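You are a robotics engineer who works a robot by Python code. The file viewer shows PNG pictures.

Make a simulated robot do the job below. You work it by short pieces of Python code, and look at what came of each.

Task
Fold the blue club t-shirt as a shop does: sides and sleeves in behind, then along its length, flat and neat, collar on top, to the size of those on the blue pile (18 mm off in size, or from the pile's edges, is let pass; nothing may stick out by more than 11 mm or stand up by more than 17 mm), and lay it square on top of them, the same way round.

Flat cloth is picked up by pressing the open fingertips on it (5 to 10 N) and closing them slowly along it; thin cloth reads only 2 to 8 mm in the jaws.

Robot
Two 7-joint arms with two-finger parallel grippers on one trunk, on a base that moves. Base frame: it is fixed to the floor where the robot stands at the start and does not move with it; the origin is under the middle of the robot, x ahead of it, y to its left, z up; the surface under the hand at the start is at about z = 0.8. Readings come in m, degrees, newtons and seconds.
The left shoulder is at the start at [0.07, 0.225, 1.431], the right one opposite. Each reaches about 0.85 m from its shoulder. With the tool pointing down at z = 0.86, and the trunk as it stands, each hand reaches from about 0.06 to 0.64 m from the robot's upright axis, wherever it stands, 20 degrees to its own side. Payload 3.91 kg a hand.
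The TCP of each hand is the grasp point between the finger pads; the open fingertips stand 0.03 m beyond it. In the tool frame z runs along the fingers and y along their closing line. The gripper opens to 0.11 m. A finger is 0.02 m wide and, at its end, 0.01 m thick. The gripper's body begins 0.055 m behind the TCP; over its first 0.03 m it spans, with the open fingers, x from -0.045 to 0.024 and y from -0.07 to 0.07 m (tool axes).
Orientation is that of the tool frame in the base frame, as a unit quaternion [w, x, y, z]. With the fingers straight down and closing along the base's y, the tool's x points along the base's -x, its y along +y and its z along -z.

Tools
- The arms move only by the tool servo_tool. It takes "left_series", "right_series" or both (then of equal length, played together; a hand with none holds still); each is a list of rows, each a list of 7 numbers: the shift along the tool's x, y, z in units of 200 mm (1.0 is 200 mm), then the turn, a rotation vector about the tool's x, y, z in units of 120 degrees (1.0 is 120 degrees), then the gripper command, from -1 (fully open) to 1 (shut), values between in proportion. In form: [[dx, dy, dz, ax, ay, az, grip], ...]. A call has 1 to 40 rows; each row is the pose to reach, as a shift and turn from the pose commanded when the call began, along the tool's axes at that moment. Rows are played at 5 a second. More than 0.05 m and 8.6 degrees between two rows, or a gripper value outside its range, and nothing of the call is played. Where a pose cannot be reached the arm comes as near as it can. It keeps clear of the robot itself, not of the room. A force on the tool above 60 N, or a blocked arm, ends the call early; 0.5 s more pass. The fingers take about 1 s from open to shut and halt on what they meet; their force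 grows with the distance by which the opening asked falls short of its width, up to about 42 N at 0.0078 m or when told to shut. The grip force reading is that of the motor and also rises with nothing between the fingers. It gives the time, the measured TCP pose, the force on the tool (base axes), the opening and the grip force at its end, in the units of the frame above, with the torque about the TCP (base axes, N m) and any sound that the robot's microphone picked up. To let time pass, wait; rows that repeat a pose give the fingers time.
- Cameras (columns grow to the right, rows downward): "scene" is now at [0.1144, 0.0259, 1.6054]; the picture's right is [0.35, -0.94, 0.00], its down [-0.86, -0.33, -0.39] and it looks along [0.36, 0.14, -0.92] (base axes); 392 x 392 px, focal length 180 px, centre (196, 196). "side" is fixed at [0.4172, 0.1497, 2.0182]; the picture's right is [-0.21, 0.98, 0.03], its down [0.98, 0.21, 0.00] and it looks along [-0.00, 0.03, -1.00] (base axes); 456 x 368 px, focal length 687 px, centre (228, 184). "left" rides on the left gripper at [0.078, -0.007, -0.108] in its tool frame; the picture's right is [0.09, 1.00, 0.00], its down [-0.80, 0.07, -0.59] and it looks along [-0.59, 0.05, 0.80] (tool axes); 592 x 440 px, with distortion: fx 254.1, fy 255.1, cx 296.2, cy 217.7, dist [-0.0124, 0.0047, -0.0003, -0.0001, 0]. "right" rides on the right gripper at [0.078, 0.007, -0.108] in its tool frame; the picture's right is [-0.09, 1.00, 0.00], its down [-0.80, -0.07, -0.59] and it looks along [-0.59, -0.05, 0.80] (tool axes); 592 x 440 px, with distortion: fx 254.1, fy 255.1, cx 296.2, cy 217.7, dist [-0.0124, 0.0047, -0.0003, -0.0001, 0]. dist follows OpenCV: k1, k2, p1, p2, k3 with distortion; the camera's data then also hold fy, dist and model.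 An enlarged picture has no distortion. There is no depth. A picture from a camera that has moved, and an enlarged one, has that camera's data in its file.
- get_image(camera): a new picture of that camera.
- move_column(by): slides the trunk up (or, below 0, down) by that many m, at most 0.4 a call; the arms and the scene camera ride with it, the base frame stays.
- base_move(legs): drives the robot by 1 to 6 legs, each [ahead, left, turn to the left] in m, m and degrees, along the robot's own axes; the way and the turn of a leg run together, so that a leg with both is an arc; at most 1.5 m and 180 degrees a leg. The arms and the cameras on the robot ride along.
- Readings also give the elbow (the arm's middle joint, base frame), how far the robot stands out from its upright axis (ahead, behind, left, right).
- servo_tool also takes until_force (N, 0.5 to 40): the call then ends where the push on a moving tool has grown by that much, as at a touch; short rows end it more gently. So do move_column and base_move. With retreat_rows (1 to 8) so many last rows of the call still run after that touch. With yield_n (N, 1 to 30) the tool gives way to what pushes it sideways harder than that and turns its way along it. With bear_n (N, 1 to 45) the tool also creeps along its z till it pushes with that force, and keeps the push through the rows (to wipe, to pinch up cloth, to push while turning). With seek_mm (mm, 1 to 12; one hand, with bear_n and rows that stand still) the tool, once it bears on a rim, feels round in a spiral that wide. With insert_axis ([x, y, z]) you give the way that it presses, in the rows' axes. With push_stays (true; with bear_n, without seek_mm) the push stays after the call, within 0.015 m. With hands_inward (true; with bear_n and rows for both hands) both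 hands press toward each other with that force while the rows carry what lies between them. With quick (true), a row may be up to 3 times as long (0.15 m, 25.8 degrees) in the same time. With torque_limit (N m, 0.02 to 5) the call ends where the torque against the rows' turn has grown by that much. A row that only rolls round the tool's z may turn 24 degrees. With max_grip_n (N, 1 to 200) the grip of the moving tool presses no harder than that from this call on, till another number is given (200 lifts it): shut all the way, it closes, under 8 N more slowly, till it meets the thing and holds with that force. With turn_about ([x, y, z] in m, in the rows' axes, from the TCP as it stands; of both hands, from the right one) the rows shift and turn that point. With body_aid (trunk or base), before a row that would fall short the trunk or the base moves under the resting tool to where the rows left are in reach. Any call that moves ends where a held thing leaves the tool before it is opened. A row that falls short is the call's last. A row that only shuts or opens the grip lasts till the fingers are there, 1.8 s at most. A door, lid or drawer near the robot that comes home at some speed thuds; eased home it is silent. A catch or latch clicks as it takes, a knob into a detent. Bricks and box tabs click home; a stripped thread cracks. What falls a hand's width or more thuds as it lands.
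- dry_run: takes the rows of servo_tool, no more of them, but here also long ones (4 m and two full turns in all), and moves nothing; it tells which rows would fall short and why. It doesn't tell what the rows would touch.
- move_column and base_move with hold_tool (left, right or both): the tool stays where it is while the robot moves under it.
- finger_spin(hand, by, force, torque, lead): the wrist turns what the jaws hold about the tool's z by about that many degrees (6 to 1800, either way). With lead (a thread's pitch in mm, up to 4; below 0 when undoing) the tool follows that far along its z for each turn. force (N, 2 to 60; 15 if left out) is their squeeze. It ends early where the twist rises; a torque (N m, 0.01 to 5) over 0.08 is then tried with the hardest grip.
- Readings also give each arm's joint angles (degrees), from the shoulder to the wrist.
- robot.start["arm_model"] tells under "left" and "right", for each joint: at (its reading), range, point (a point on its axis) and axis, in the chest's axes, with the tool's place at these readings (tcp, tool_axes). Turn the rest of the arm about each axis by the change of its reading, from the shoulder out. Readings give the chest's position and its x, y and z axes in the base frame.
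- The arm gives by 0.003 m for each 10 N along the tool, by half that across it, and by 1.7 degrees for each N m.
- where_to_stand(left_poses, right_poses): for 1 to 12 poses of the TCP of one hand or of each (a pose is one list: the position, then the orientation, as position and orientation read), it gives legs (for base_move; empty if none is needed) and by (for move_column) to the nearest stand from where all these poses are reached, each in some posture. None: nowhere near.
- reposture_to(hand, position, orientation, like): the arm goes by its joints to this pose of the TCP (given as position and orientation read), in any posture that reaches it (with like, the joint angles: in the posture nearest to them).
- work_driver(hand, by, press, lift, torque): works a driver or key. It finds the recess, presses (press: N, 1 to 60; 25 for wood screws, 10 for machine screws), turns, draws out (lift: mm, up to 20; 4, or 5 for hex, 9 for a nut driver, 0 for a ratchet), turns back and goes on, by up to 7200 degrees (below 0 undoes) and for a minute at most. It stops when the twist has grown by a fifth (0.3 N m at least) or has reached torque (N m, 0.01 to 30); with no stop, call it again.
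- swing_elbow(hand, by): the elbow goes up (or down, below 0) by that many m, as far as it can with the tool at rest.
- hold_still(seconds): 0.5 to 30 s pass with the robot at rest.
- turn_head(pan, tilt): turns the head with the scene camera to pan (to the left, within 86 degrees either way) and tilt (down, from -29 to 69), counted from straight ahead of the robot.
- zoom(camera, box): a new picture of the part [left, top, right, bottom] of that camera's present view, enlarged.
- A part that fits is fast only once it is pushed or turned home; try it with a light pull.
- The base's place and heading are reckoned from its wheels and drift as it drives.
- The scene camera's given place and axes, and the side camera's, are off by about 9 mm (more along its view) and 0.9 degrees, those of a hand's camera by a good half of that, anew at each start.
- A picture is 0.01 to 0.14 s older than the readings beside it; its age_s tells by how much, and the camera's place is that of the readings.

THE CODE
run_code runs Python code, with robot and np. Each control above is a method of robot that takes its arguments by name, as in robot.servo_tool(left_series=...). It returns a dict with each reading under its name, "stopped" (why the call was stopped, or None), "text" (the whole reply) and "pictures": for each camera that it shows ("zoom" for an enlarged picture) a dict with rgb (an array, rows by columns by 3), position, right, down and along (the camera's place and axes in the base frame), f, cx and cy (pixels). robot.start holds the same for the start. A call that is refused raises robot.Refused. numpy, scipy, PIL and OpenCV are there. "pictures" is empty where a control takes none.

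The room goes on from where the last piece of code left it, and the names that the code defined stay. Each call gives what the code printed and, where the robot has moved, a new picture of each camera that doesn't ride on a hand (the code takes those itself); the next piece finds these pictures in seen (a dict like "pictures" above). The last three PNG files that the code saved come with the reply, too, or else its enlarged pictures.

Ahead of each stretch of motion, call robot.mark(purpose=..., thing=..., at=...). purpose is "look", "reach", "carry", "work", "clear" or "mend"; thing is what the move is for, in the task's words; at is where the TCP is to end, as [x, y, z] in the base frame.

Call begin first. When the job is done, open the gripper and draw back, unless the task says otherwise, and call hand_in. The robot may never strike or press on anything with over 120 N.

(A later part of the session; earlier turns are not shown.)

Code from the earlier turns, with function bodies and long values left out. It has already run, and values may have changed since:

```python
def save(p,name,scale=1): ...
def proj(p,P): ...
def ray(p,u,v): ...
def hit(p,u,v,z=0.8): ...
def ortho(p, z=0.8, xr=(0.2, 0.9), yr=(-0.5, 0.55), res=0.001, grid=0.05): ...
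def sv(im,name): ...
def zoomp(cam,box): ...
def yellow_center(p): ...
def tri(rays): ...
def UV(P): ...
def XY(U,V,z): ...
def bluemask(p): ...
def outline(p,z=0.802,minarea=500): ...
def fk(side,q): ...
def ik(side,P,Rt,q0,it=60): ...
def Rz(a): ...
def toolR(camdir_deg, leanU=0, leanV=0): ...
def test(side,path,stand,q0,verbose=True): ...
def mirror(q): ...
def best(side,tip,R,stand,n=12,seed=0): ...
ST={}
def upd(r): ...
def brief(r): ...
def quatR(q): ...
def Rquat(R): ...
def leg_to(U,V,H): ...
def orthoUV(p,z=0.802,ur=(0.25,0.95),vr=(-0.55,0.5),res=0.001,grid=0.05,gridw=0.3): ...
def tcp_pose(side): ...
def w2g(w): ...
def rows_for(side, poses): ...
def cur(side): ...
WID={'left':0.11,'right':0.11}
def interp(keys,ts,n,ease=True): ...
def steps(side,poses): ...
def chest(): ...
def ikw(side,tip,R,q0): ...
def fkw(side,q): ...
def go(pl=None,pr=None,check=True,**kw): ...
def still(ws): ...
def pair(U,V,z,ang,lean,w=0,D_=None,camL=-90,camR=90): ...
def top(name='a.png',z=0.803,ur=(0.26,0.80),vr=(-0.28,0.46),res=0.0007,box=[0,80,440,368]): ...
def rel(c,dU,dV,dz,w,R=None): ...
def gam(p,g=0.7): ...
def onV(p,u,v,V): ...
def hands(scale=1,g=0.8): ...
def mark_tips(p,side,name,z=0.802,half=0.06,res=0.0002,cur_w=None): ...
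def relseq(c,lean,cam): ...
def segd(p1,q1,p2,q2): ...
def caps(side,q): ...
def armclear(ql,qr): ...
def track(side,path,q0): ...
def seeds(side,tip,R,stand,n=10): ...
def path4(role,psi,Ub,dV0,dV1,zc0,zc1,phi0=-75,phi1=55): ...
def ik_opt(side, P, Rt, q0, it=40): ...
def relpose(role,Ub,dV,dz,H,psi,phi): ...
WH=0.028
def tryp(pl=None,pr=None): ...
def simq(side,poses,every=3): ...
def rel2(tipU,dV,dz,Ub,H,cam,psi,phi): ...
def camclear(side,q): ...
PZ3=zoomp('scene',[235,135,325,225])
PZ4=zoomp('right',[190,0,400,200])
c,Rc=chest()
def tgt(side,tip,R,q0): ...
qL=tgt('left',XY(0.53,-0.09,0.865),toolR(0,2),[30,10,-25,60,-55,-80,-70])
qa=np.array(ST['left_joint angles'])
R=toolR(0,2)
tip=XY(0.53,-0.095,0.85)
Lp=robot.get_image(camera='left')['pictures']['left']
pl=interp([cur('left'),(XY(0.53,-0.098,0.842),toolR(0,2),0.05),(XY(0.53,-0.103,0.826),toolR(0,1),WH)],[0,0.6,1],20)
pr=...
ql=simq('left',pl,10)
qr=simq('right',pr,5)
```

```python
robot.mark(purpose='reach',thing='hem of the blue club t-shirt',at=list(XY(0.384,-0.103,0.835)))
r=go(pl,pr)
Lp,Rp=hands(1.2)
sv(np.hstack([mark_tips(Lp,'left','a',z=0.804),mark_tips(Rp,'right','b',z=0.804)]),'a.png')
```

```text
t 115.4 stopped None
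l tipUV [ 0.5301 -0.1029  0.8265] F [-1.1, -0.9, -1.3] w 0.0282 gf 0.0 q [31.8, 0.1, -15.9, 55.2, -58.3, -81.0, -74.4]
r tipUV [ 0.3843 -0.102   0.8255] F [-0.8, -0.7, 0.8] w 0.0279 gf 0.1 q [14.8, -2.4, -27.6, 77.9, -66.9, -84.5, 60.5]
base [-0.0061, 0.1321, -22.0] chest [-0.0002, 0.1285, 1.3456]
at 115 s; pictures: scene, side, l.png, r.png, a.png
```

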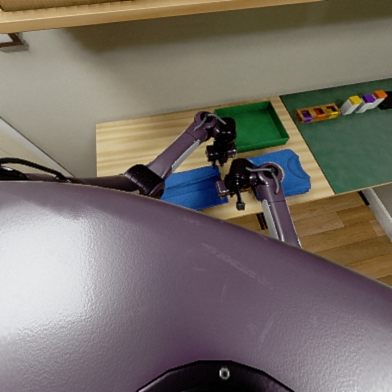

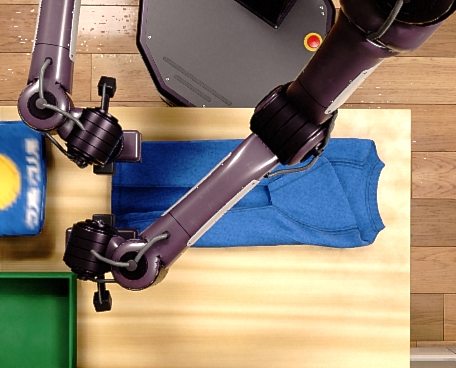

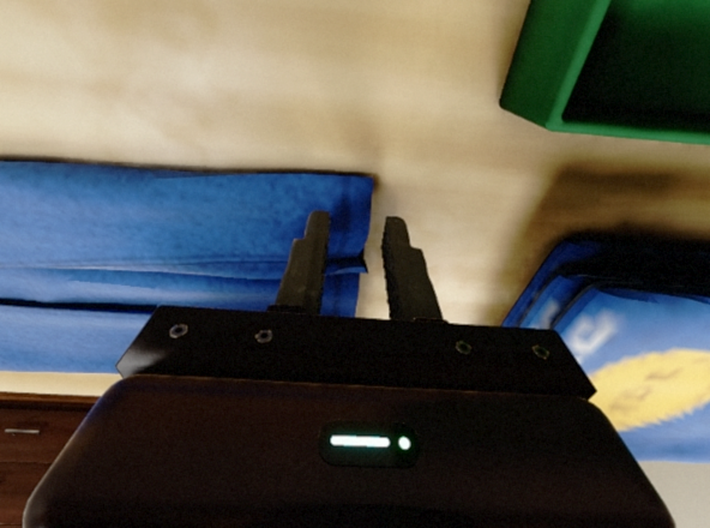

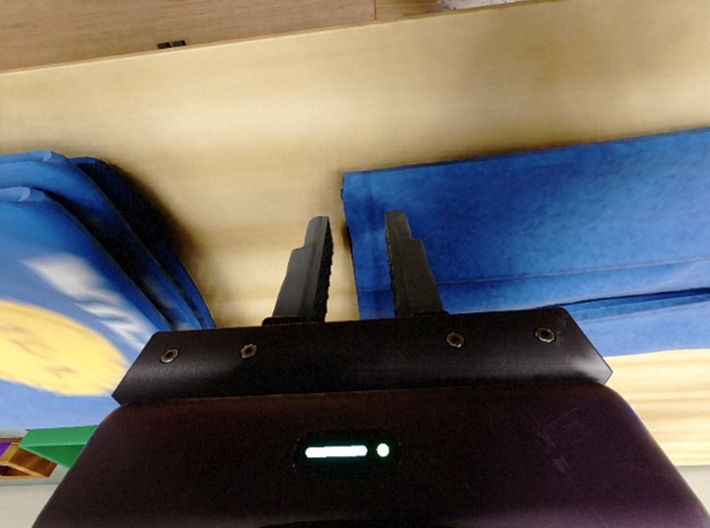

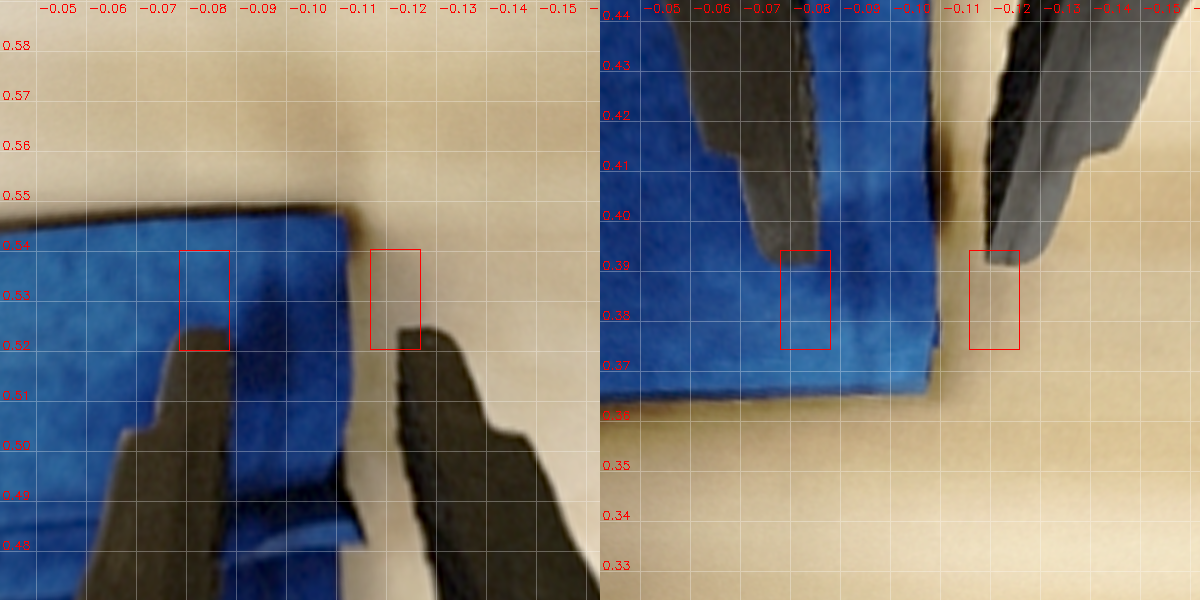

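```python
pl=interp([cur('left'),(XY(0.529,-0.102,0.808),toolR(0,1,3),WH)],[0,1],4,ease=False)
pr=interp([cur('right'),(XY(0.383,-0.100,0.808),toolR(180,3,3),WH)],[0,1],4,ease=False)
robot.mark(purpose='reach',thing='hem of the blue club t-shirt',at=list(XY(0.383,-0.100,0.833)))
r=go(pl,pr)
robot.mark(purpose='work',thing='hem of the blue club t-shirt',at=list(XY(0.383,-0.100,0.833)))
ws=[WH]*6+[0.022,0.016,0.010,0.005,0,0]
r=upd(robot.servo_tool(left_series=still(ws),right_series=still(ws),bear_n=7)); brief(r); WID.update(left=0,right=0)
Lp,Rp=hands(1.5)
za=zoomp('left',[200,120,380,255]); zb=zoomp('right',[210,120,390,255])
sv(np.hstack([gam(za,0.6)['rgb'],gam(zb,0.6)['rgb']]).astype(np.uint8),'a.png')
```

```text
t 116.5 stopped None
l tipUV [ 0.5288 -0.1023  0.8076] F [-1.2, -0.9, 0.1] w 0.0282 gf 0.0 q [33.7, 0.6, -20.9, 50.2, -53.8, -78.5, -75.8]
r tipUV [ 0.3822 -0.1004  0.808 ] F [-0.8, -0.4, -0.2] w 0.0279 gf 0.1 q [15.6, -1.8, -27.7, 74.2, -65.4, -80.5, 58.8]
base [-0.0061, 0.1321, -22.0] chest [0.0, 0.1283, 1.3456]
t 125.9 stopped None
l tipUV [ 0.5301 -0.1021  0.8037] F [-0.9, -0.4, 7.3] w 0.0061 gf 7.8 q [34.5, 0.7, -22.2, 48.5, -52.4, -77.2, -76.3]
r tipUV [ 0.3843 -0.0994  0.804 ] F [-1.5, 0.3, 6.9] w 0.0065 gf 8.7 q [16.4, -1.3, -28.9, 72.9, -63.7, -78.9, 58.1]
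base [-0.0061, 0.1321, -22.0] chest [-0.0019, 0.1292, 1.3456]
at 126 s; pictures: scene, side, l.png, r.png, a.png
```

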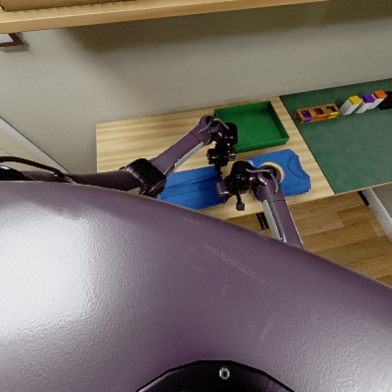

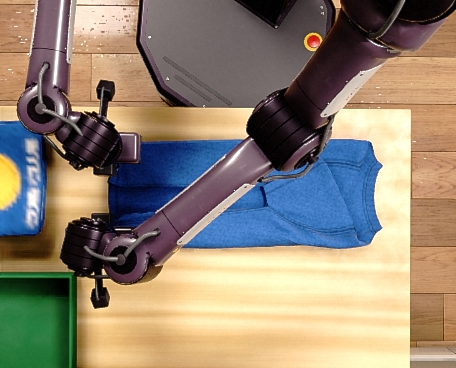

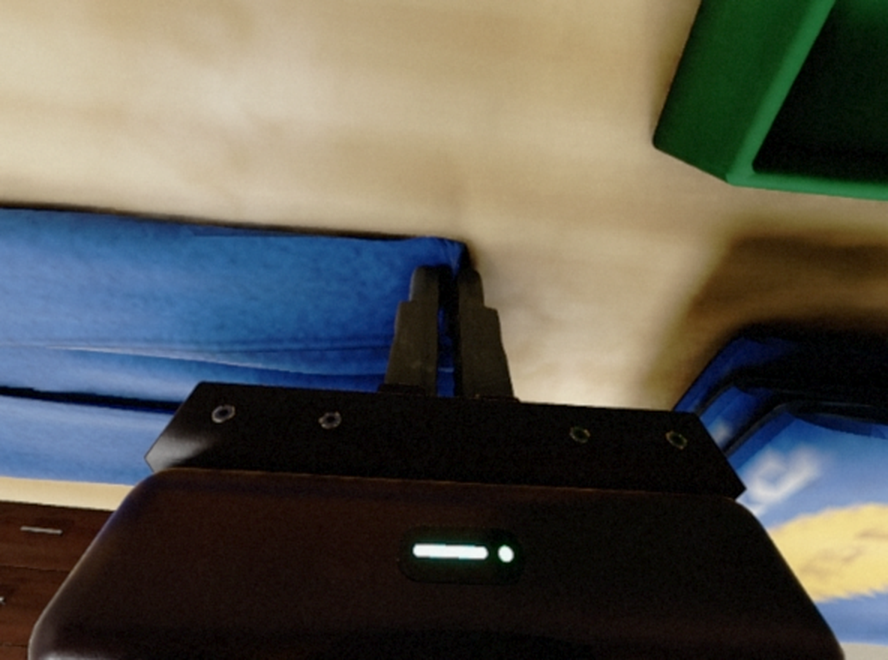

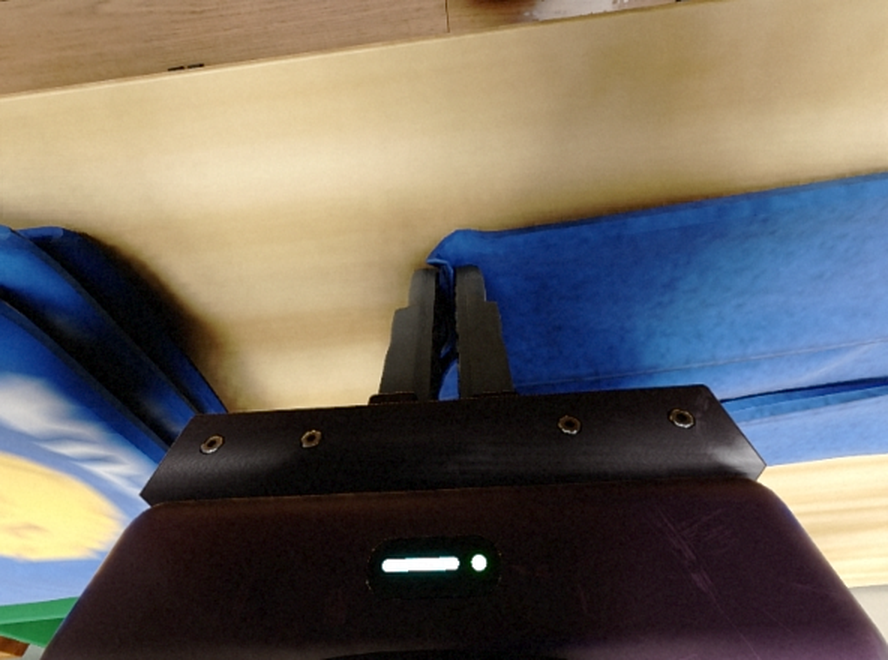

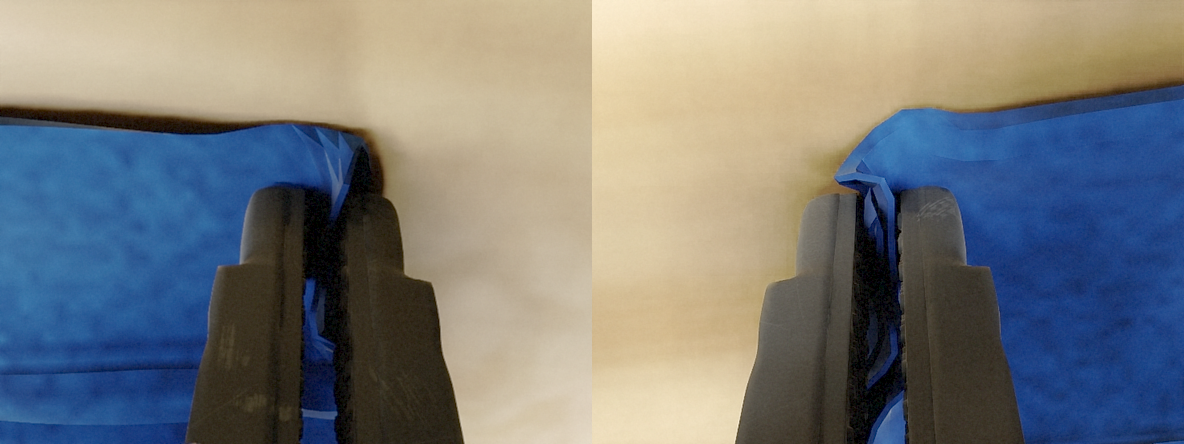

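```python
robot.mark(purpose='work',thing='hem of the blue club t-shirt',at=list(XY(0.383,-0.10,0.93)))
r=upd(robot.move_column(by=0.09)); brief(r)
cl,cr=cur('left'),cur('right')
def duo(Uf,Un,V,z,phi,psiF=1,psiN=3,w=0,dVf=0): return ((XY(Uf,V+dVf,z),toolR(0,psiF,phi),w),(XY(Un,V,z),toolR(180,psiN,phi),w))
for Vend,phi in ((-0.20,-30),(-0.17,-25)):
    keys=[(cl,cr),duo(0.53,0.384,-0.13,0.925,phi*0.45,3,5),duo(0.53,0.384,Vend,0.975,phi,6,8)]
    pl=interp([k[0] for k in keys],[0,0.45,1],12); pr=interp([k[1] for k in keys],[0,0.45,1],12)
    tryp(pl,pr); ql=simq('left',pl,4); qr=simq('right',pr,4); print([round(armclear(a_,b_),3) for a_,b_ in zip(ql,qr)])
Lp,Rp=hands(1.2)
```

```text
t 127.6 stopped None
l tipUV [ 0.5292 -0.1017  0.89  ] F [-2.5, 1.1, -0.1] w 0.002 gf 41.8 q [34.2, 0.8, -22.4, 48.5, -52.3, -76.9, -76.2]
r tipUV [ 0.383  -0.1008  0.8897] F [0.5, 0.7, -0.8] w 0.0034 gf 42.4 q [16.4, -0.7, -29.7, 72.8, -63.1, -78.4, 58.1]
base [-0.0062, 0.1321, -22.0] chest [0.0004, 0.1281, 1.4357]
L steps [0.014 3.376]
R steps [0.014 3.371]
every row is in reach
l 4 [ 29.   4. -19.  60. -55. -70. -75.] 0.0
l 8 [ 26.   5. -19.  69. -52. -62. -75.] 0.0
l 12 [ 26.   5. -21.  71. -46. -55. -77.] 0.0001
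r 4 [ 18.   2. -38.  78. -59. -85.  62.] 0.0
r 8 [ 21.   6. -44.  84. -58. -93.  64.] 0.0
r 12 [ 24.  10. -47.  87. -58. -98.  66.] 0.0001
[np.float64(0.05), np.float64(0.05), np.float64(0.05), np.float64(0.05), np.float64(0.05), np.float64(0.05), np.float64(0.05), np.float64(0.05), np.float64(0.05), np.float64(0.05), np.float64(0.05), np.float64(0.05)]
L steps [0.01  2.918]
R steps [0.01  2.915]
every row is in reach
l 4 [ 30.   3. -20.  58. -55. -71. -75.] 0.0
l 8 [ 27.   5. -18.  68. -54. -66. -74.] 0.0
l 12 [ 25.   5. -18.  74. -52. -61. -74.] 0.0
r 4 [ 18.   2. -36.  78. -60. -85.  61.] 0.0
r 8 [ 19.   4. -40.  84. -60. -92.  63.] 0.0002
r 12 [ 21.   6. -43.  88. -60. -98.  65.] 0.0
[np.float64(0.05), np.float64(0.05), np.float64(0.05), np.float64(0.05), np.float64(0.05), np.float64(0.05), np.float64(0.05), np.float64(0.05), np.float64(0.05), np.float64(0.05), np.float64(0.05), np.float64(0.05)]
at 128 s; pictures: scene, side, l.png, r.png
```

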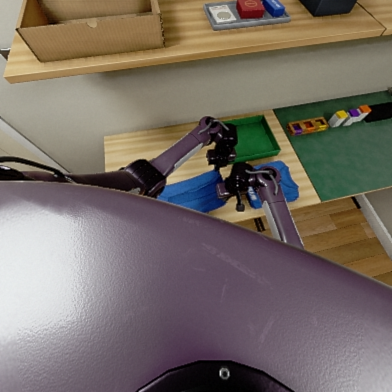

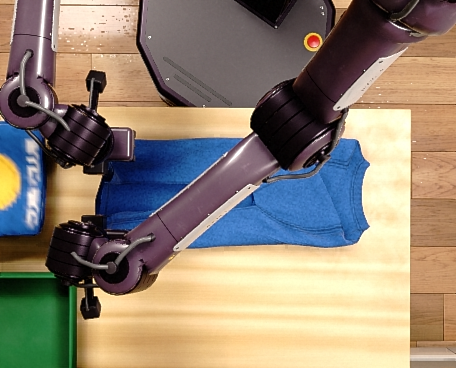

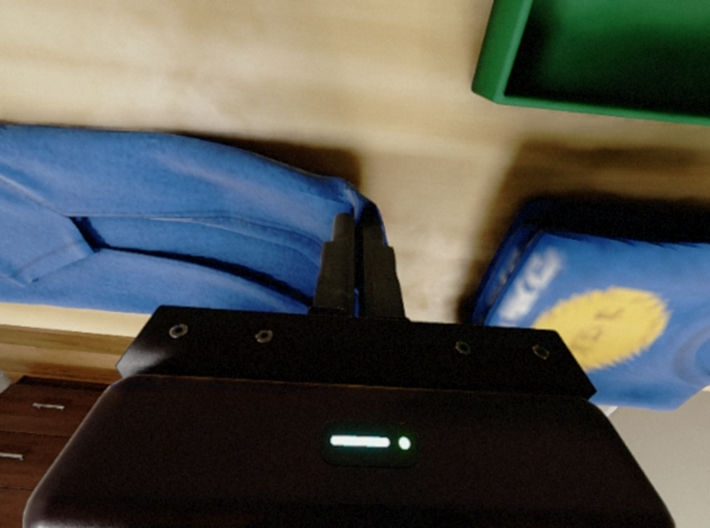

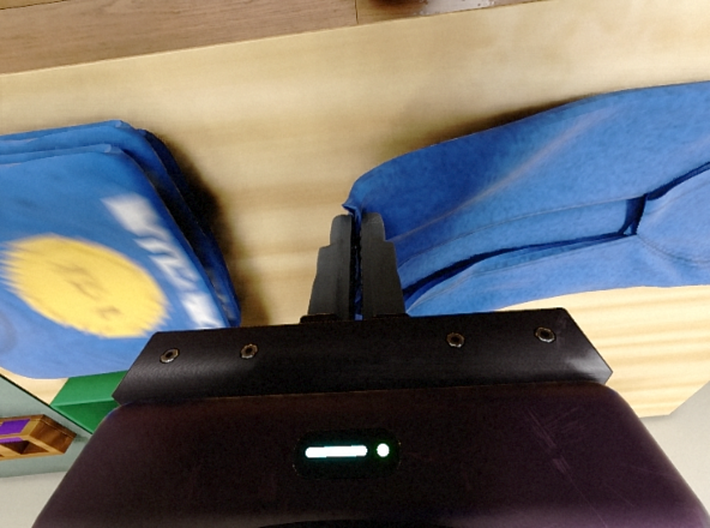

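```python
za=zoomp('left',[180,110,360,270]); zb=zoomp('right',[250,110,430,270]); zc=zoomp('scene',[185,145,255,215])
save(gam(za,0.55),'a.png',1.6); save(gam(zb,0.55),'b.png',1.6); save(gam(zc,0.6),'c.png',2.2)
```

```text
at 128 s; pictures: a.png, b.png, c.png
```

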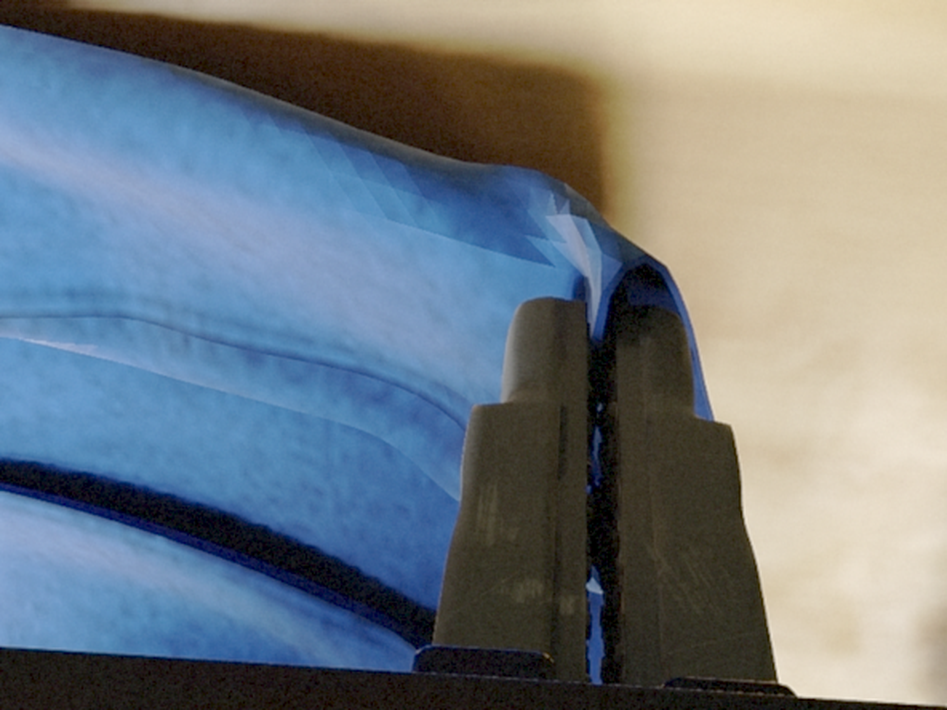

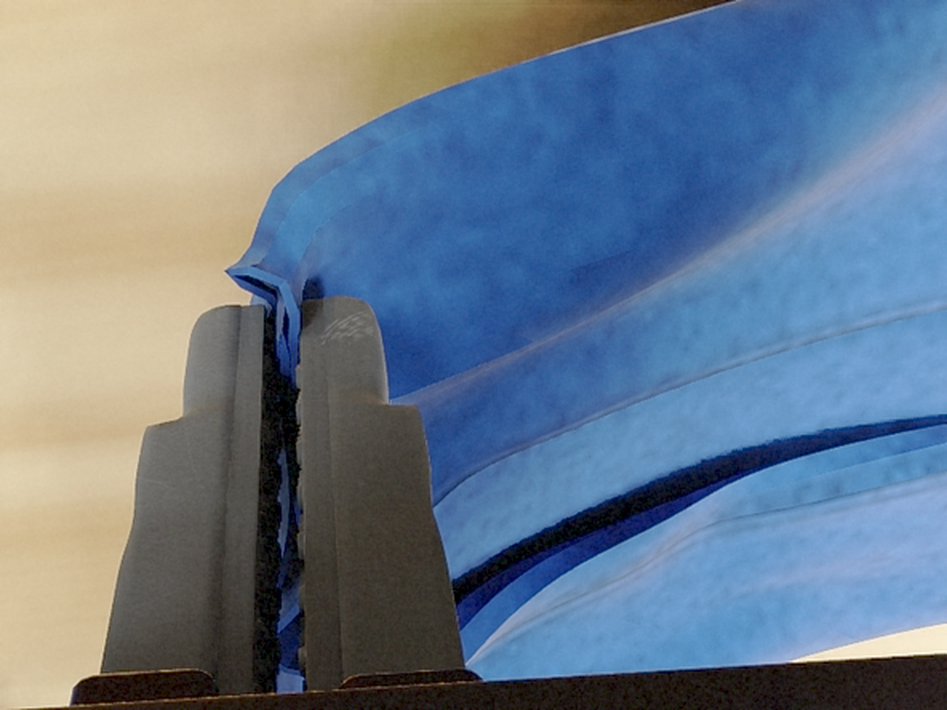

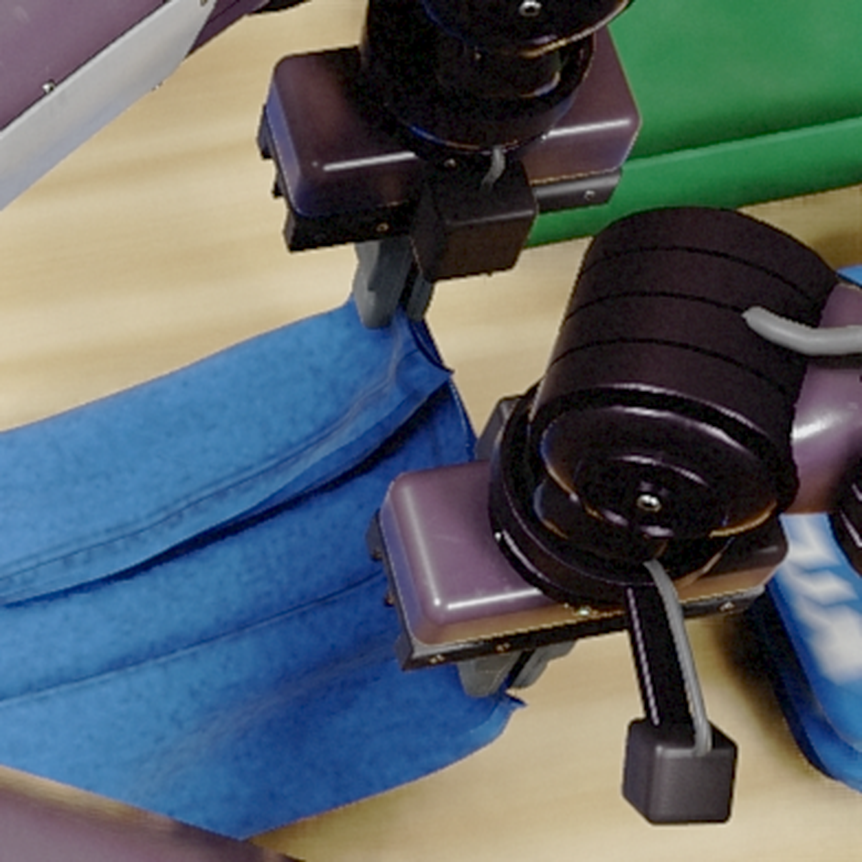

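```python
keys=[(cl,cr),duo(0.53,0.383,-0.125,0.925,-11,3,5),duo(0.53,0.383,-0.18,0.975,-27,6,8)]
pl=interp([k[0] for k in keys],[0,0.45,1],11); pr=interp([k[1] for k in keys],[0,0.45,1],11)
robot.mark(purpose='work',thing='hem of the blue club t-shirt',at=list(pr[-1][0]-0.03*pr[-1][1][:,2]))
r=go(pl,pr)
T4=top()
```

```text
t 130.5 stopped None
l tipUV [ 0.5295 -0.1801  0.9759] F [-2.6, -0.1, -1.0] w 0.0024 gf 41.7 q [24.3, 5.7, -19.9, 74.6, -50.4, -58.5, -73.8]
r tipUV [ 0.3829 -0.1796  0.975 ] F [-1.5, -0.8, 2.5] w 0.0034 gf 42.5 q [20.9, 8.4, -44.3, 89.7, -59.0, -98.7, 64.5]
base [-0.0061, 0.1321, -22.0] chest [0.0002, 0.1282, 1.4357]
at 131 s; pictures: scene, side, a.png
```

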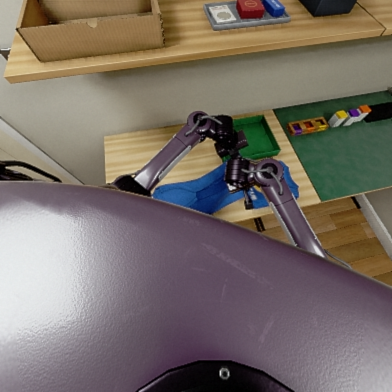

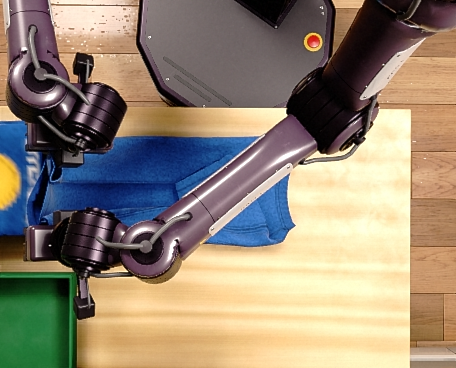

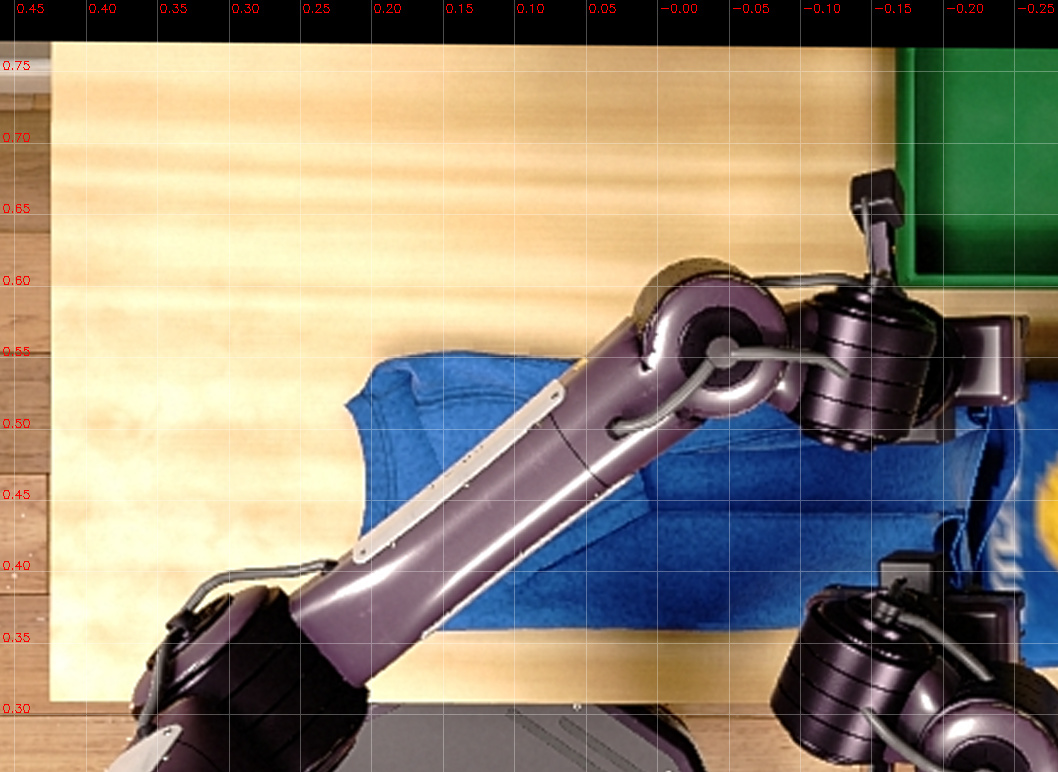

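```python
cl,cr=cur('left'),cur('right')
for endphi in (-38,-28):
    keys=[(cl,cr),duo(0.527,0.380,-0.11,0.905,(-27+endphi)/2,4,6),duo(0.524,0.377,-0.04,0.824,endphi,2,4)]
    pl=interp([k[0] for k in keys],[0,0.48,1],14); pr=interp([k[1] for k in keys],[0,0.48,1],14)
    okc=tryp(pl,pr); ql=simq('left',pl,7); qr=simq('right',pr,7)
print(leg_to(0.022,UV(np.r_[ST['robot x, y, heading'][:2],0])[1]+0.21,ST['robot x, y, heading'][2]), UV(np.r_[ST['robot x, y, heading'][:2],0]))
```

```text
L steps [0.017 0.927]
R steps [0.017 0.977]
right hand would fall short: row 12, 13, 14 (row 12: the arm would meet the robot's body; short by 0.013 m and 1.0 degrees; the last pose is in reach with the trunk moved by -0.05 m; with body_aid the robot looks for a place from which the rows are in reach)
l 7 [ 14.  14. -17.  75. -46. -41. -82.] 0.0
l 14 [  8.  19. -15.  64. -44. -22. -93.] 0.0001
r 7 [ 30.   1. -70.  70. -48. -94.  77.] 0.0
r 14 [ 32. -19. -90.  36. -32. -82.  77.] 0.0
L steps [0.017 0.344]
R steps [0.016 0.343]
every row is in reach
l 7 [ 16.  13. -19.  74. -48. -47. -80.] 0.0
l 14 [ 11.  18. -18.  66. -44. -34. -89.] 0.0001
r 7 [ 28.   3. -65.  73. -50. -91.  75.] 0.0
r 14 [ 31. -10. -82.  49. -36. -79.  76.] 0.0
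[-0.11726115924462542, 0.17421243023895824, 0.0] [0.0216 0.1305 0.    ]
at 131 s; pictures: scene, side
```

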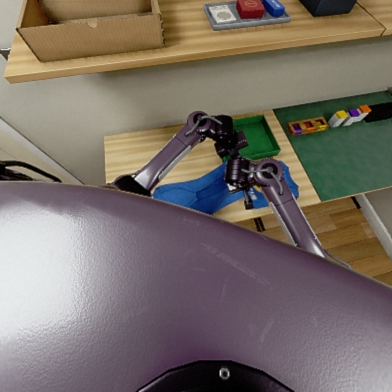

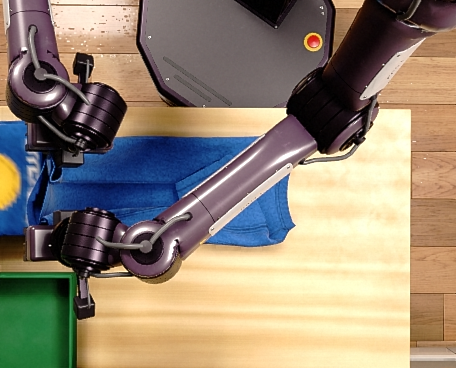

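```python
def baseUV(): return UV(np.r_[ST['robot x, y, heading'][:2],0])[:2]
robot.mark(purpose='work',thing='hem of the blue club t-shirt',at=list(XY(0.38,0.05,1.0)))
b=baseUV(); r=upd(robot.base_move(legs=[leg_to(b[0]-0.002,b[1]+0.22,ST['robot x, y, heading'][2])])); brief(r)
Lp,Rp=hands(1.2); T4=top()
```

```text
t 133.2 stopped None
l tipUV [0.528  0.0394 0.9753] F [-1.9, -2.0, 0.4] w 0.0024 gf 42.3 q [24.3, 5.7, -19.8, 74.4, -50.5, -58.5, -73.8]
r tipUV [0.381  0.0401 0.9753] F [-2.2, -0.8, 0.5] w 0.0034 gf 41.5 q [20.9, 8.4, -44.3, 89.6, -59.0, -98.7, 64.5]
base [-0.0517, 0.3481, -22.2] chest [-0.0466, 0.3451, 1.4357]
at 133 s; pictures: scene, side, l.png, r.png, a.png
```

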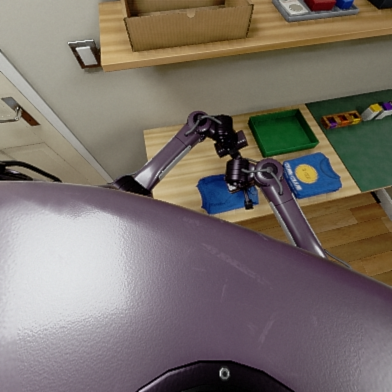

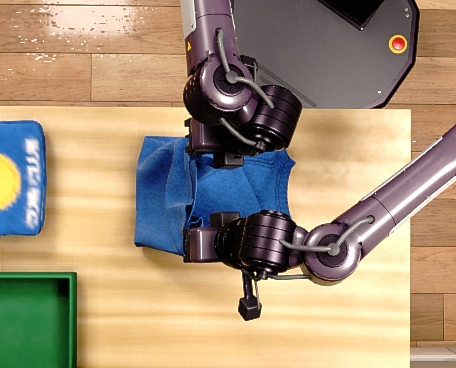

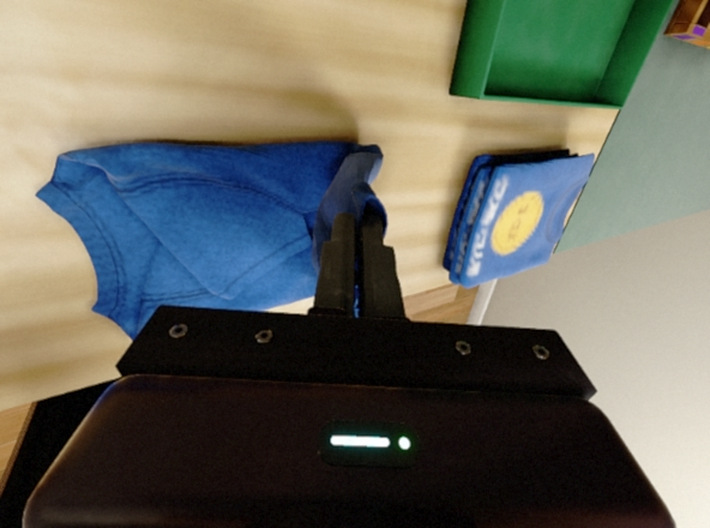

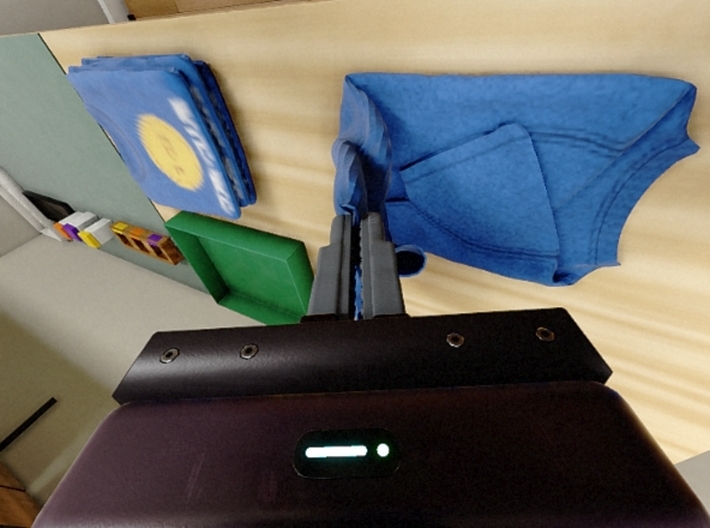

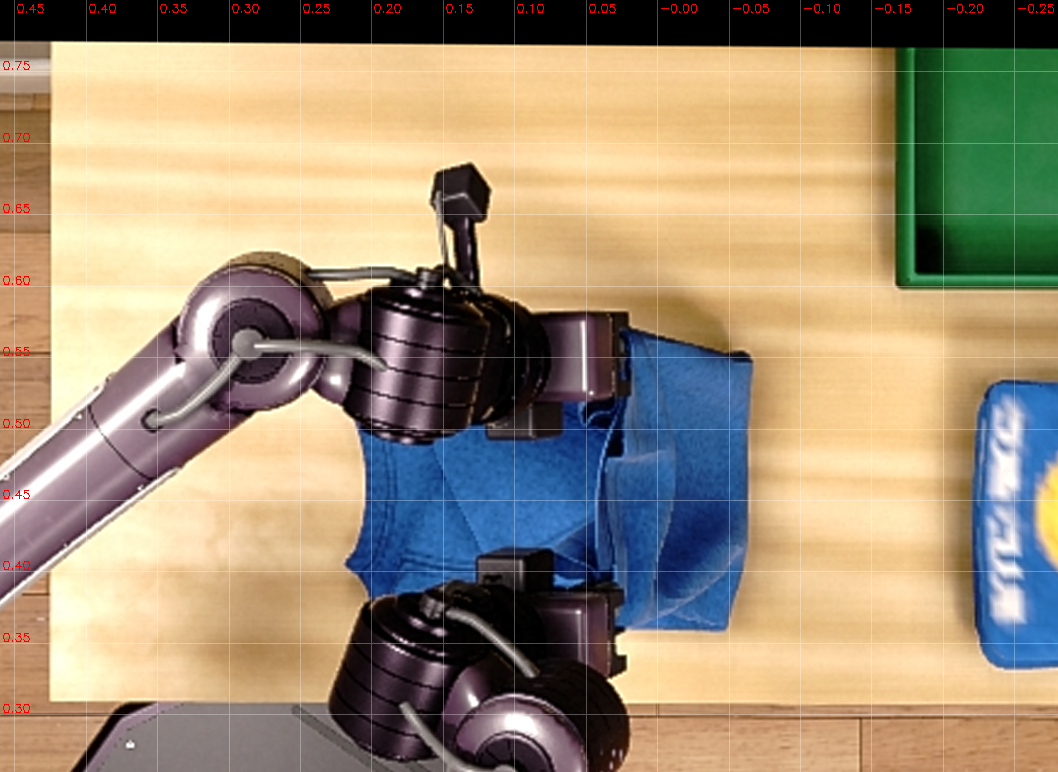

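```python
for nm,p,px in [('L far tip',Lp,(36,197)),('L near tip',Lp,(92,312)),('L far sh',Lp,(58,155)),('L far edge',Lp,(200,143)),('R near tip',Rp,(700,150)),('R far tip',Rp,(621,266)),('R near sh',Rp,(697,85)),('R near edge',Rp,(520,74)),('R far edge',Rp,(555,287))]:
    print(nm,UV(hit(p,px[0]/1.2,px[1]/1.2,0.803 if 'tip' in nm else 0.807)))
za=zoomp('side',[125,125,245,265]); save(gam(za,0.7),'a.png',2.2)
zb=zoomp('scene',[190,150,280,220]); save(gam(zb,0.7),'b.png',2.2)
zc=zoomp('right',[250,40,380,240]); save(gam(zc,0.6),'c.png',1.8)
```

```text
L far tip [0.4992 0.2121 0.803 ]
L near tip [0.389  0.2106 0.803 ]
L far sh [0.5295 0.1892 0.807 ]
L far edge [0.5368 0.0963 0.807 ]
R near tip [0.3979 0.2167 0.803 ]
R far tip [0.5102 0.2193 0.803 ]
R near sh [0.3576 0.1931 0.807 ]
R near edge [0.3533 0.0925 0.807 ]
R far edge [0.5535 0.1783 0.807 ]
at 133 s; pictures: a.png, b.png, c.png
```

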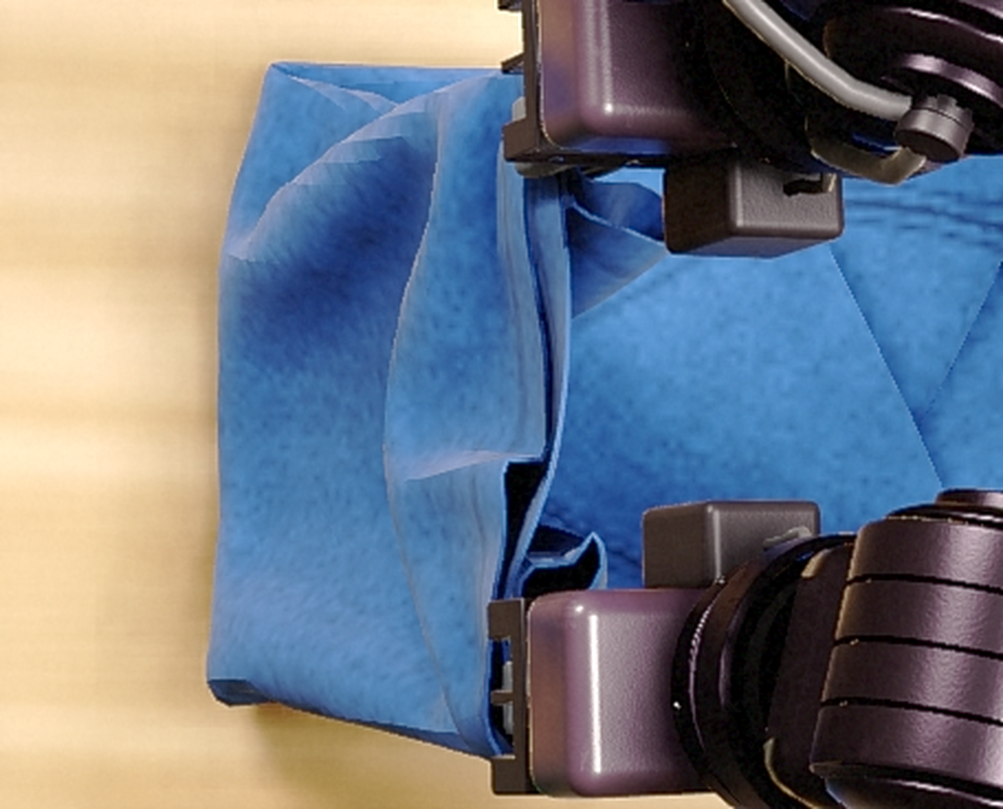

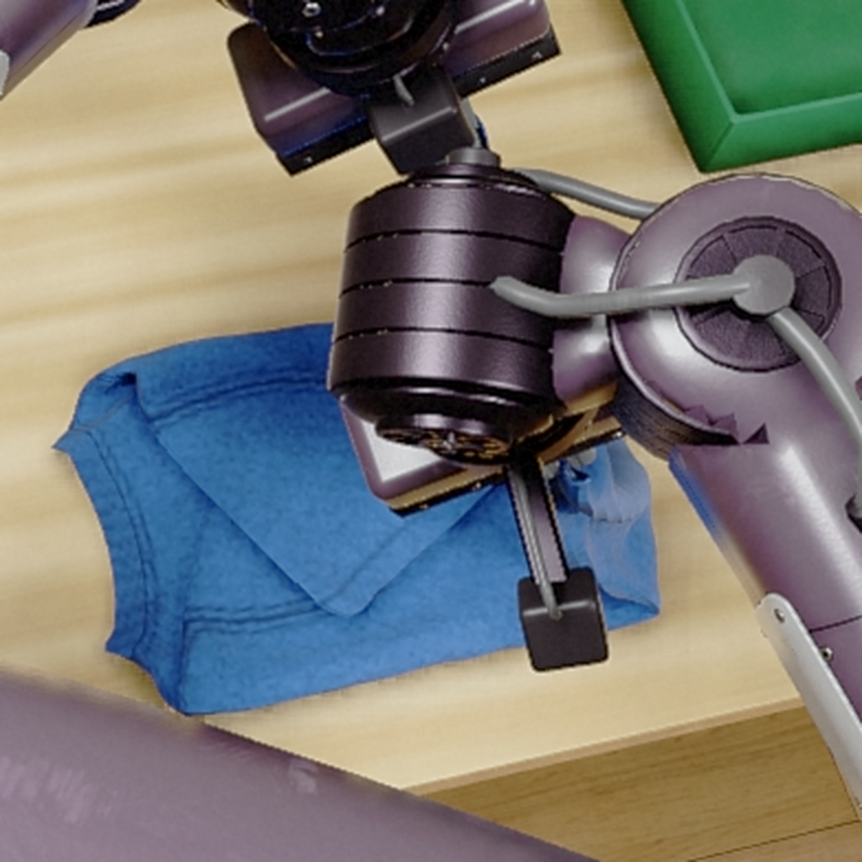

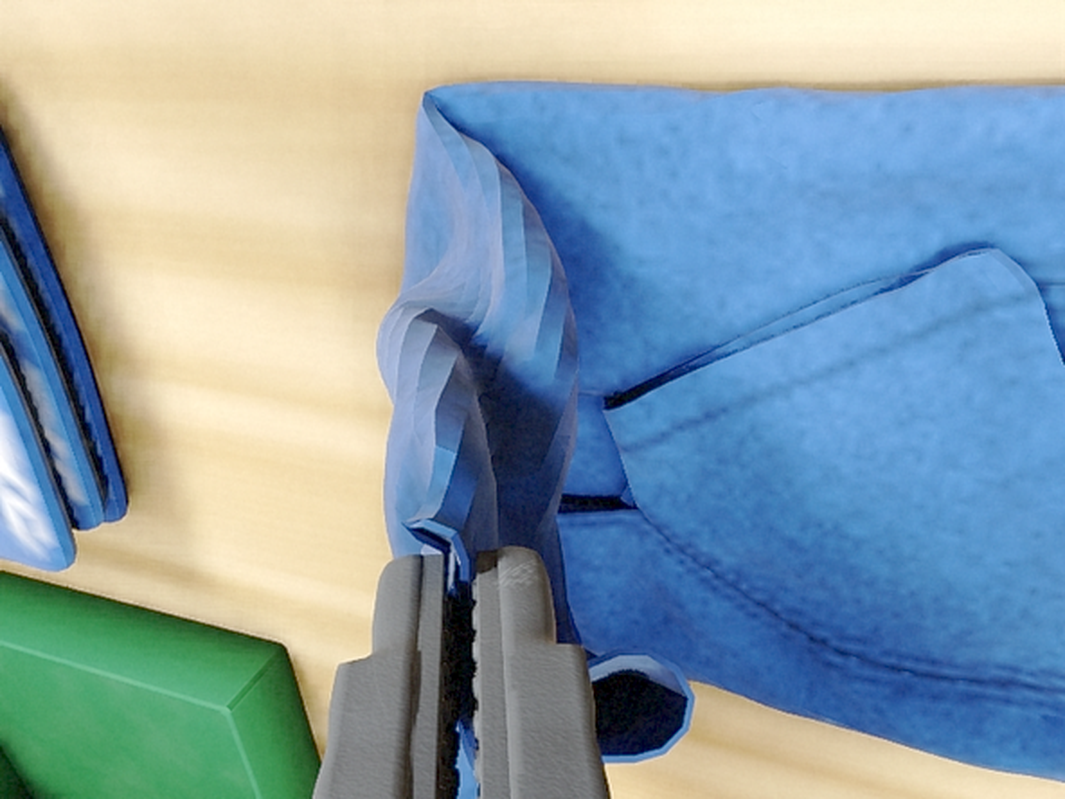

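```python
cl,cr=cur('left'),cur('right')
keys=[(cl,cr),duo(0.526,0.378,0.085,0.938,-27,5,7),duo(0.523,0.375,0.133,0.874,-28,3,5),duo(0.522,0.374,0.166,0.826,-28,2,4)]
ts=[0,0.3,0.7,1]
pl=interp([k[0] for k in keys],ts,16); pr=interp([k[1] for k in keys],ts,16)
robot.mark(purpose='work',thing='hem of the blue club t-shirt',at=list(pr[-1][0]-0.03*pr[-1][1][:,2]))
r=go(pl,pr)
Lp,Rp=hands(1.5); T4=top(box=[110,110,330,290],ur=(0.31,0.6),vr=(-0.1,0.28),res=0.0004)
```

```text
t 137.8 stopped None
l tipUV [0.5225 0.1655 0.8256] F [0.2, -0.9, 0.9] w 0.0024 gf 42.2 q [11.9, 17.4, -20.2, 66.0, -42.4, -35.1, -87.3]
r tipUV [0.3735 0.1655 0.8255] F [-0.3, -1.0, 2.2] w 0.0034 gf 41.9 q [30.8, -6.4, -80.9, 53.9, -36.0, -80.0, 75.1]
base [-0.0517, 0.348, -22.2] chest [-0.0464, 0.3454, 1.4357]
at 138 s; pictures: scene, side, l.png, r.png, a.png
```

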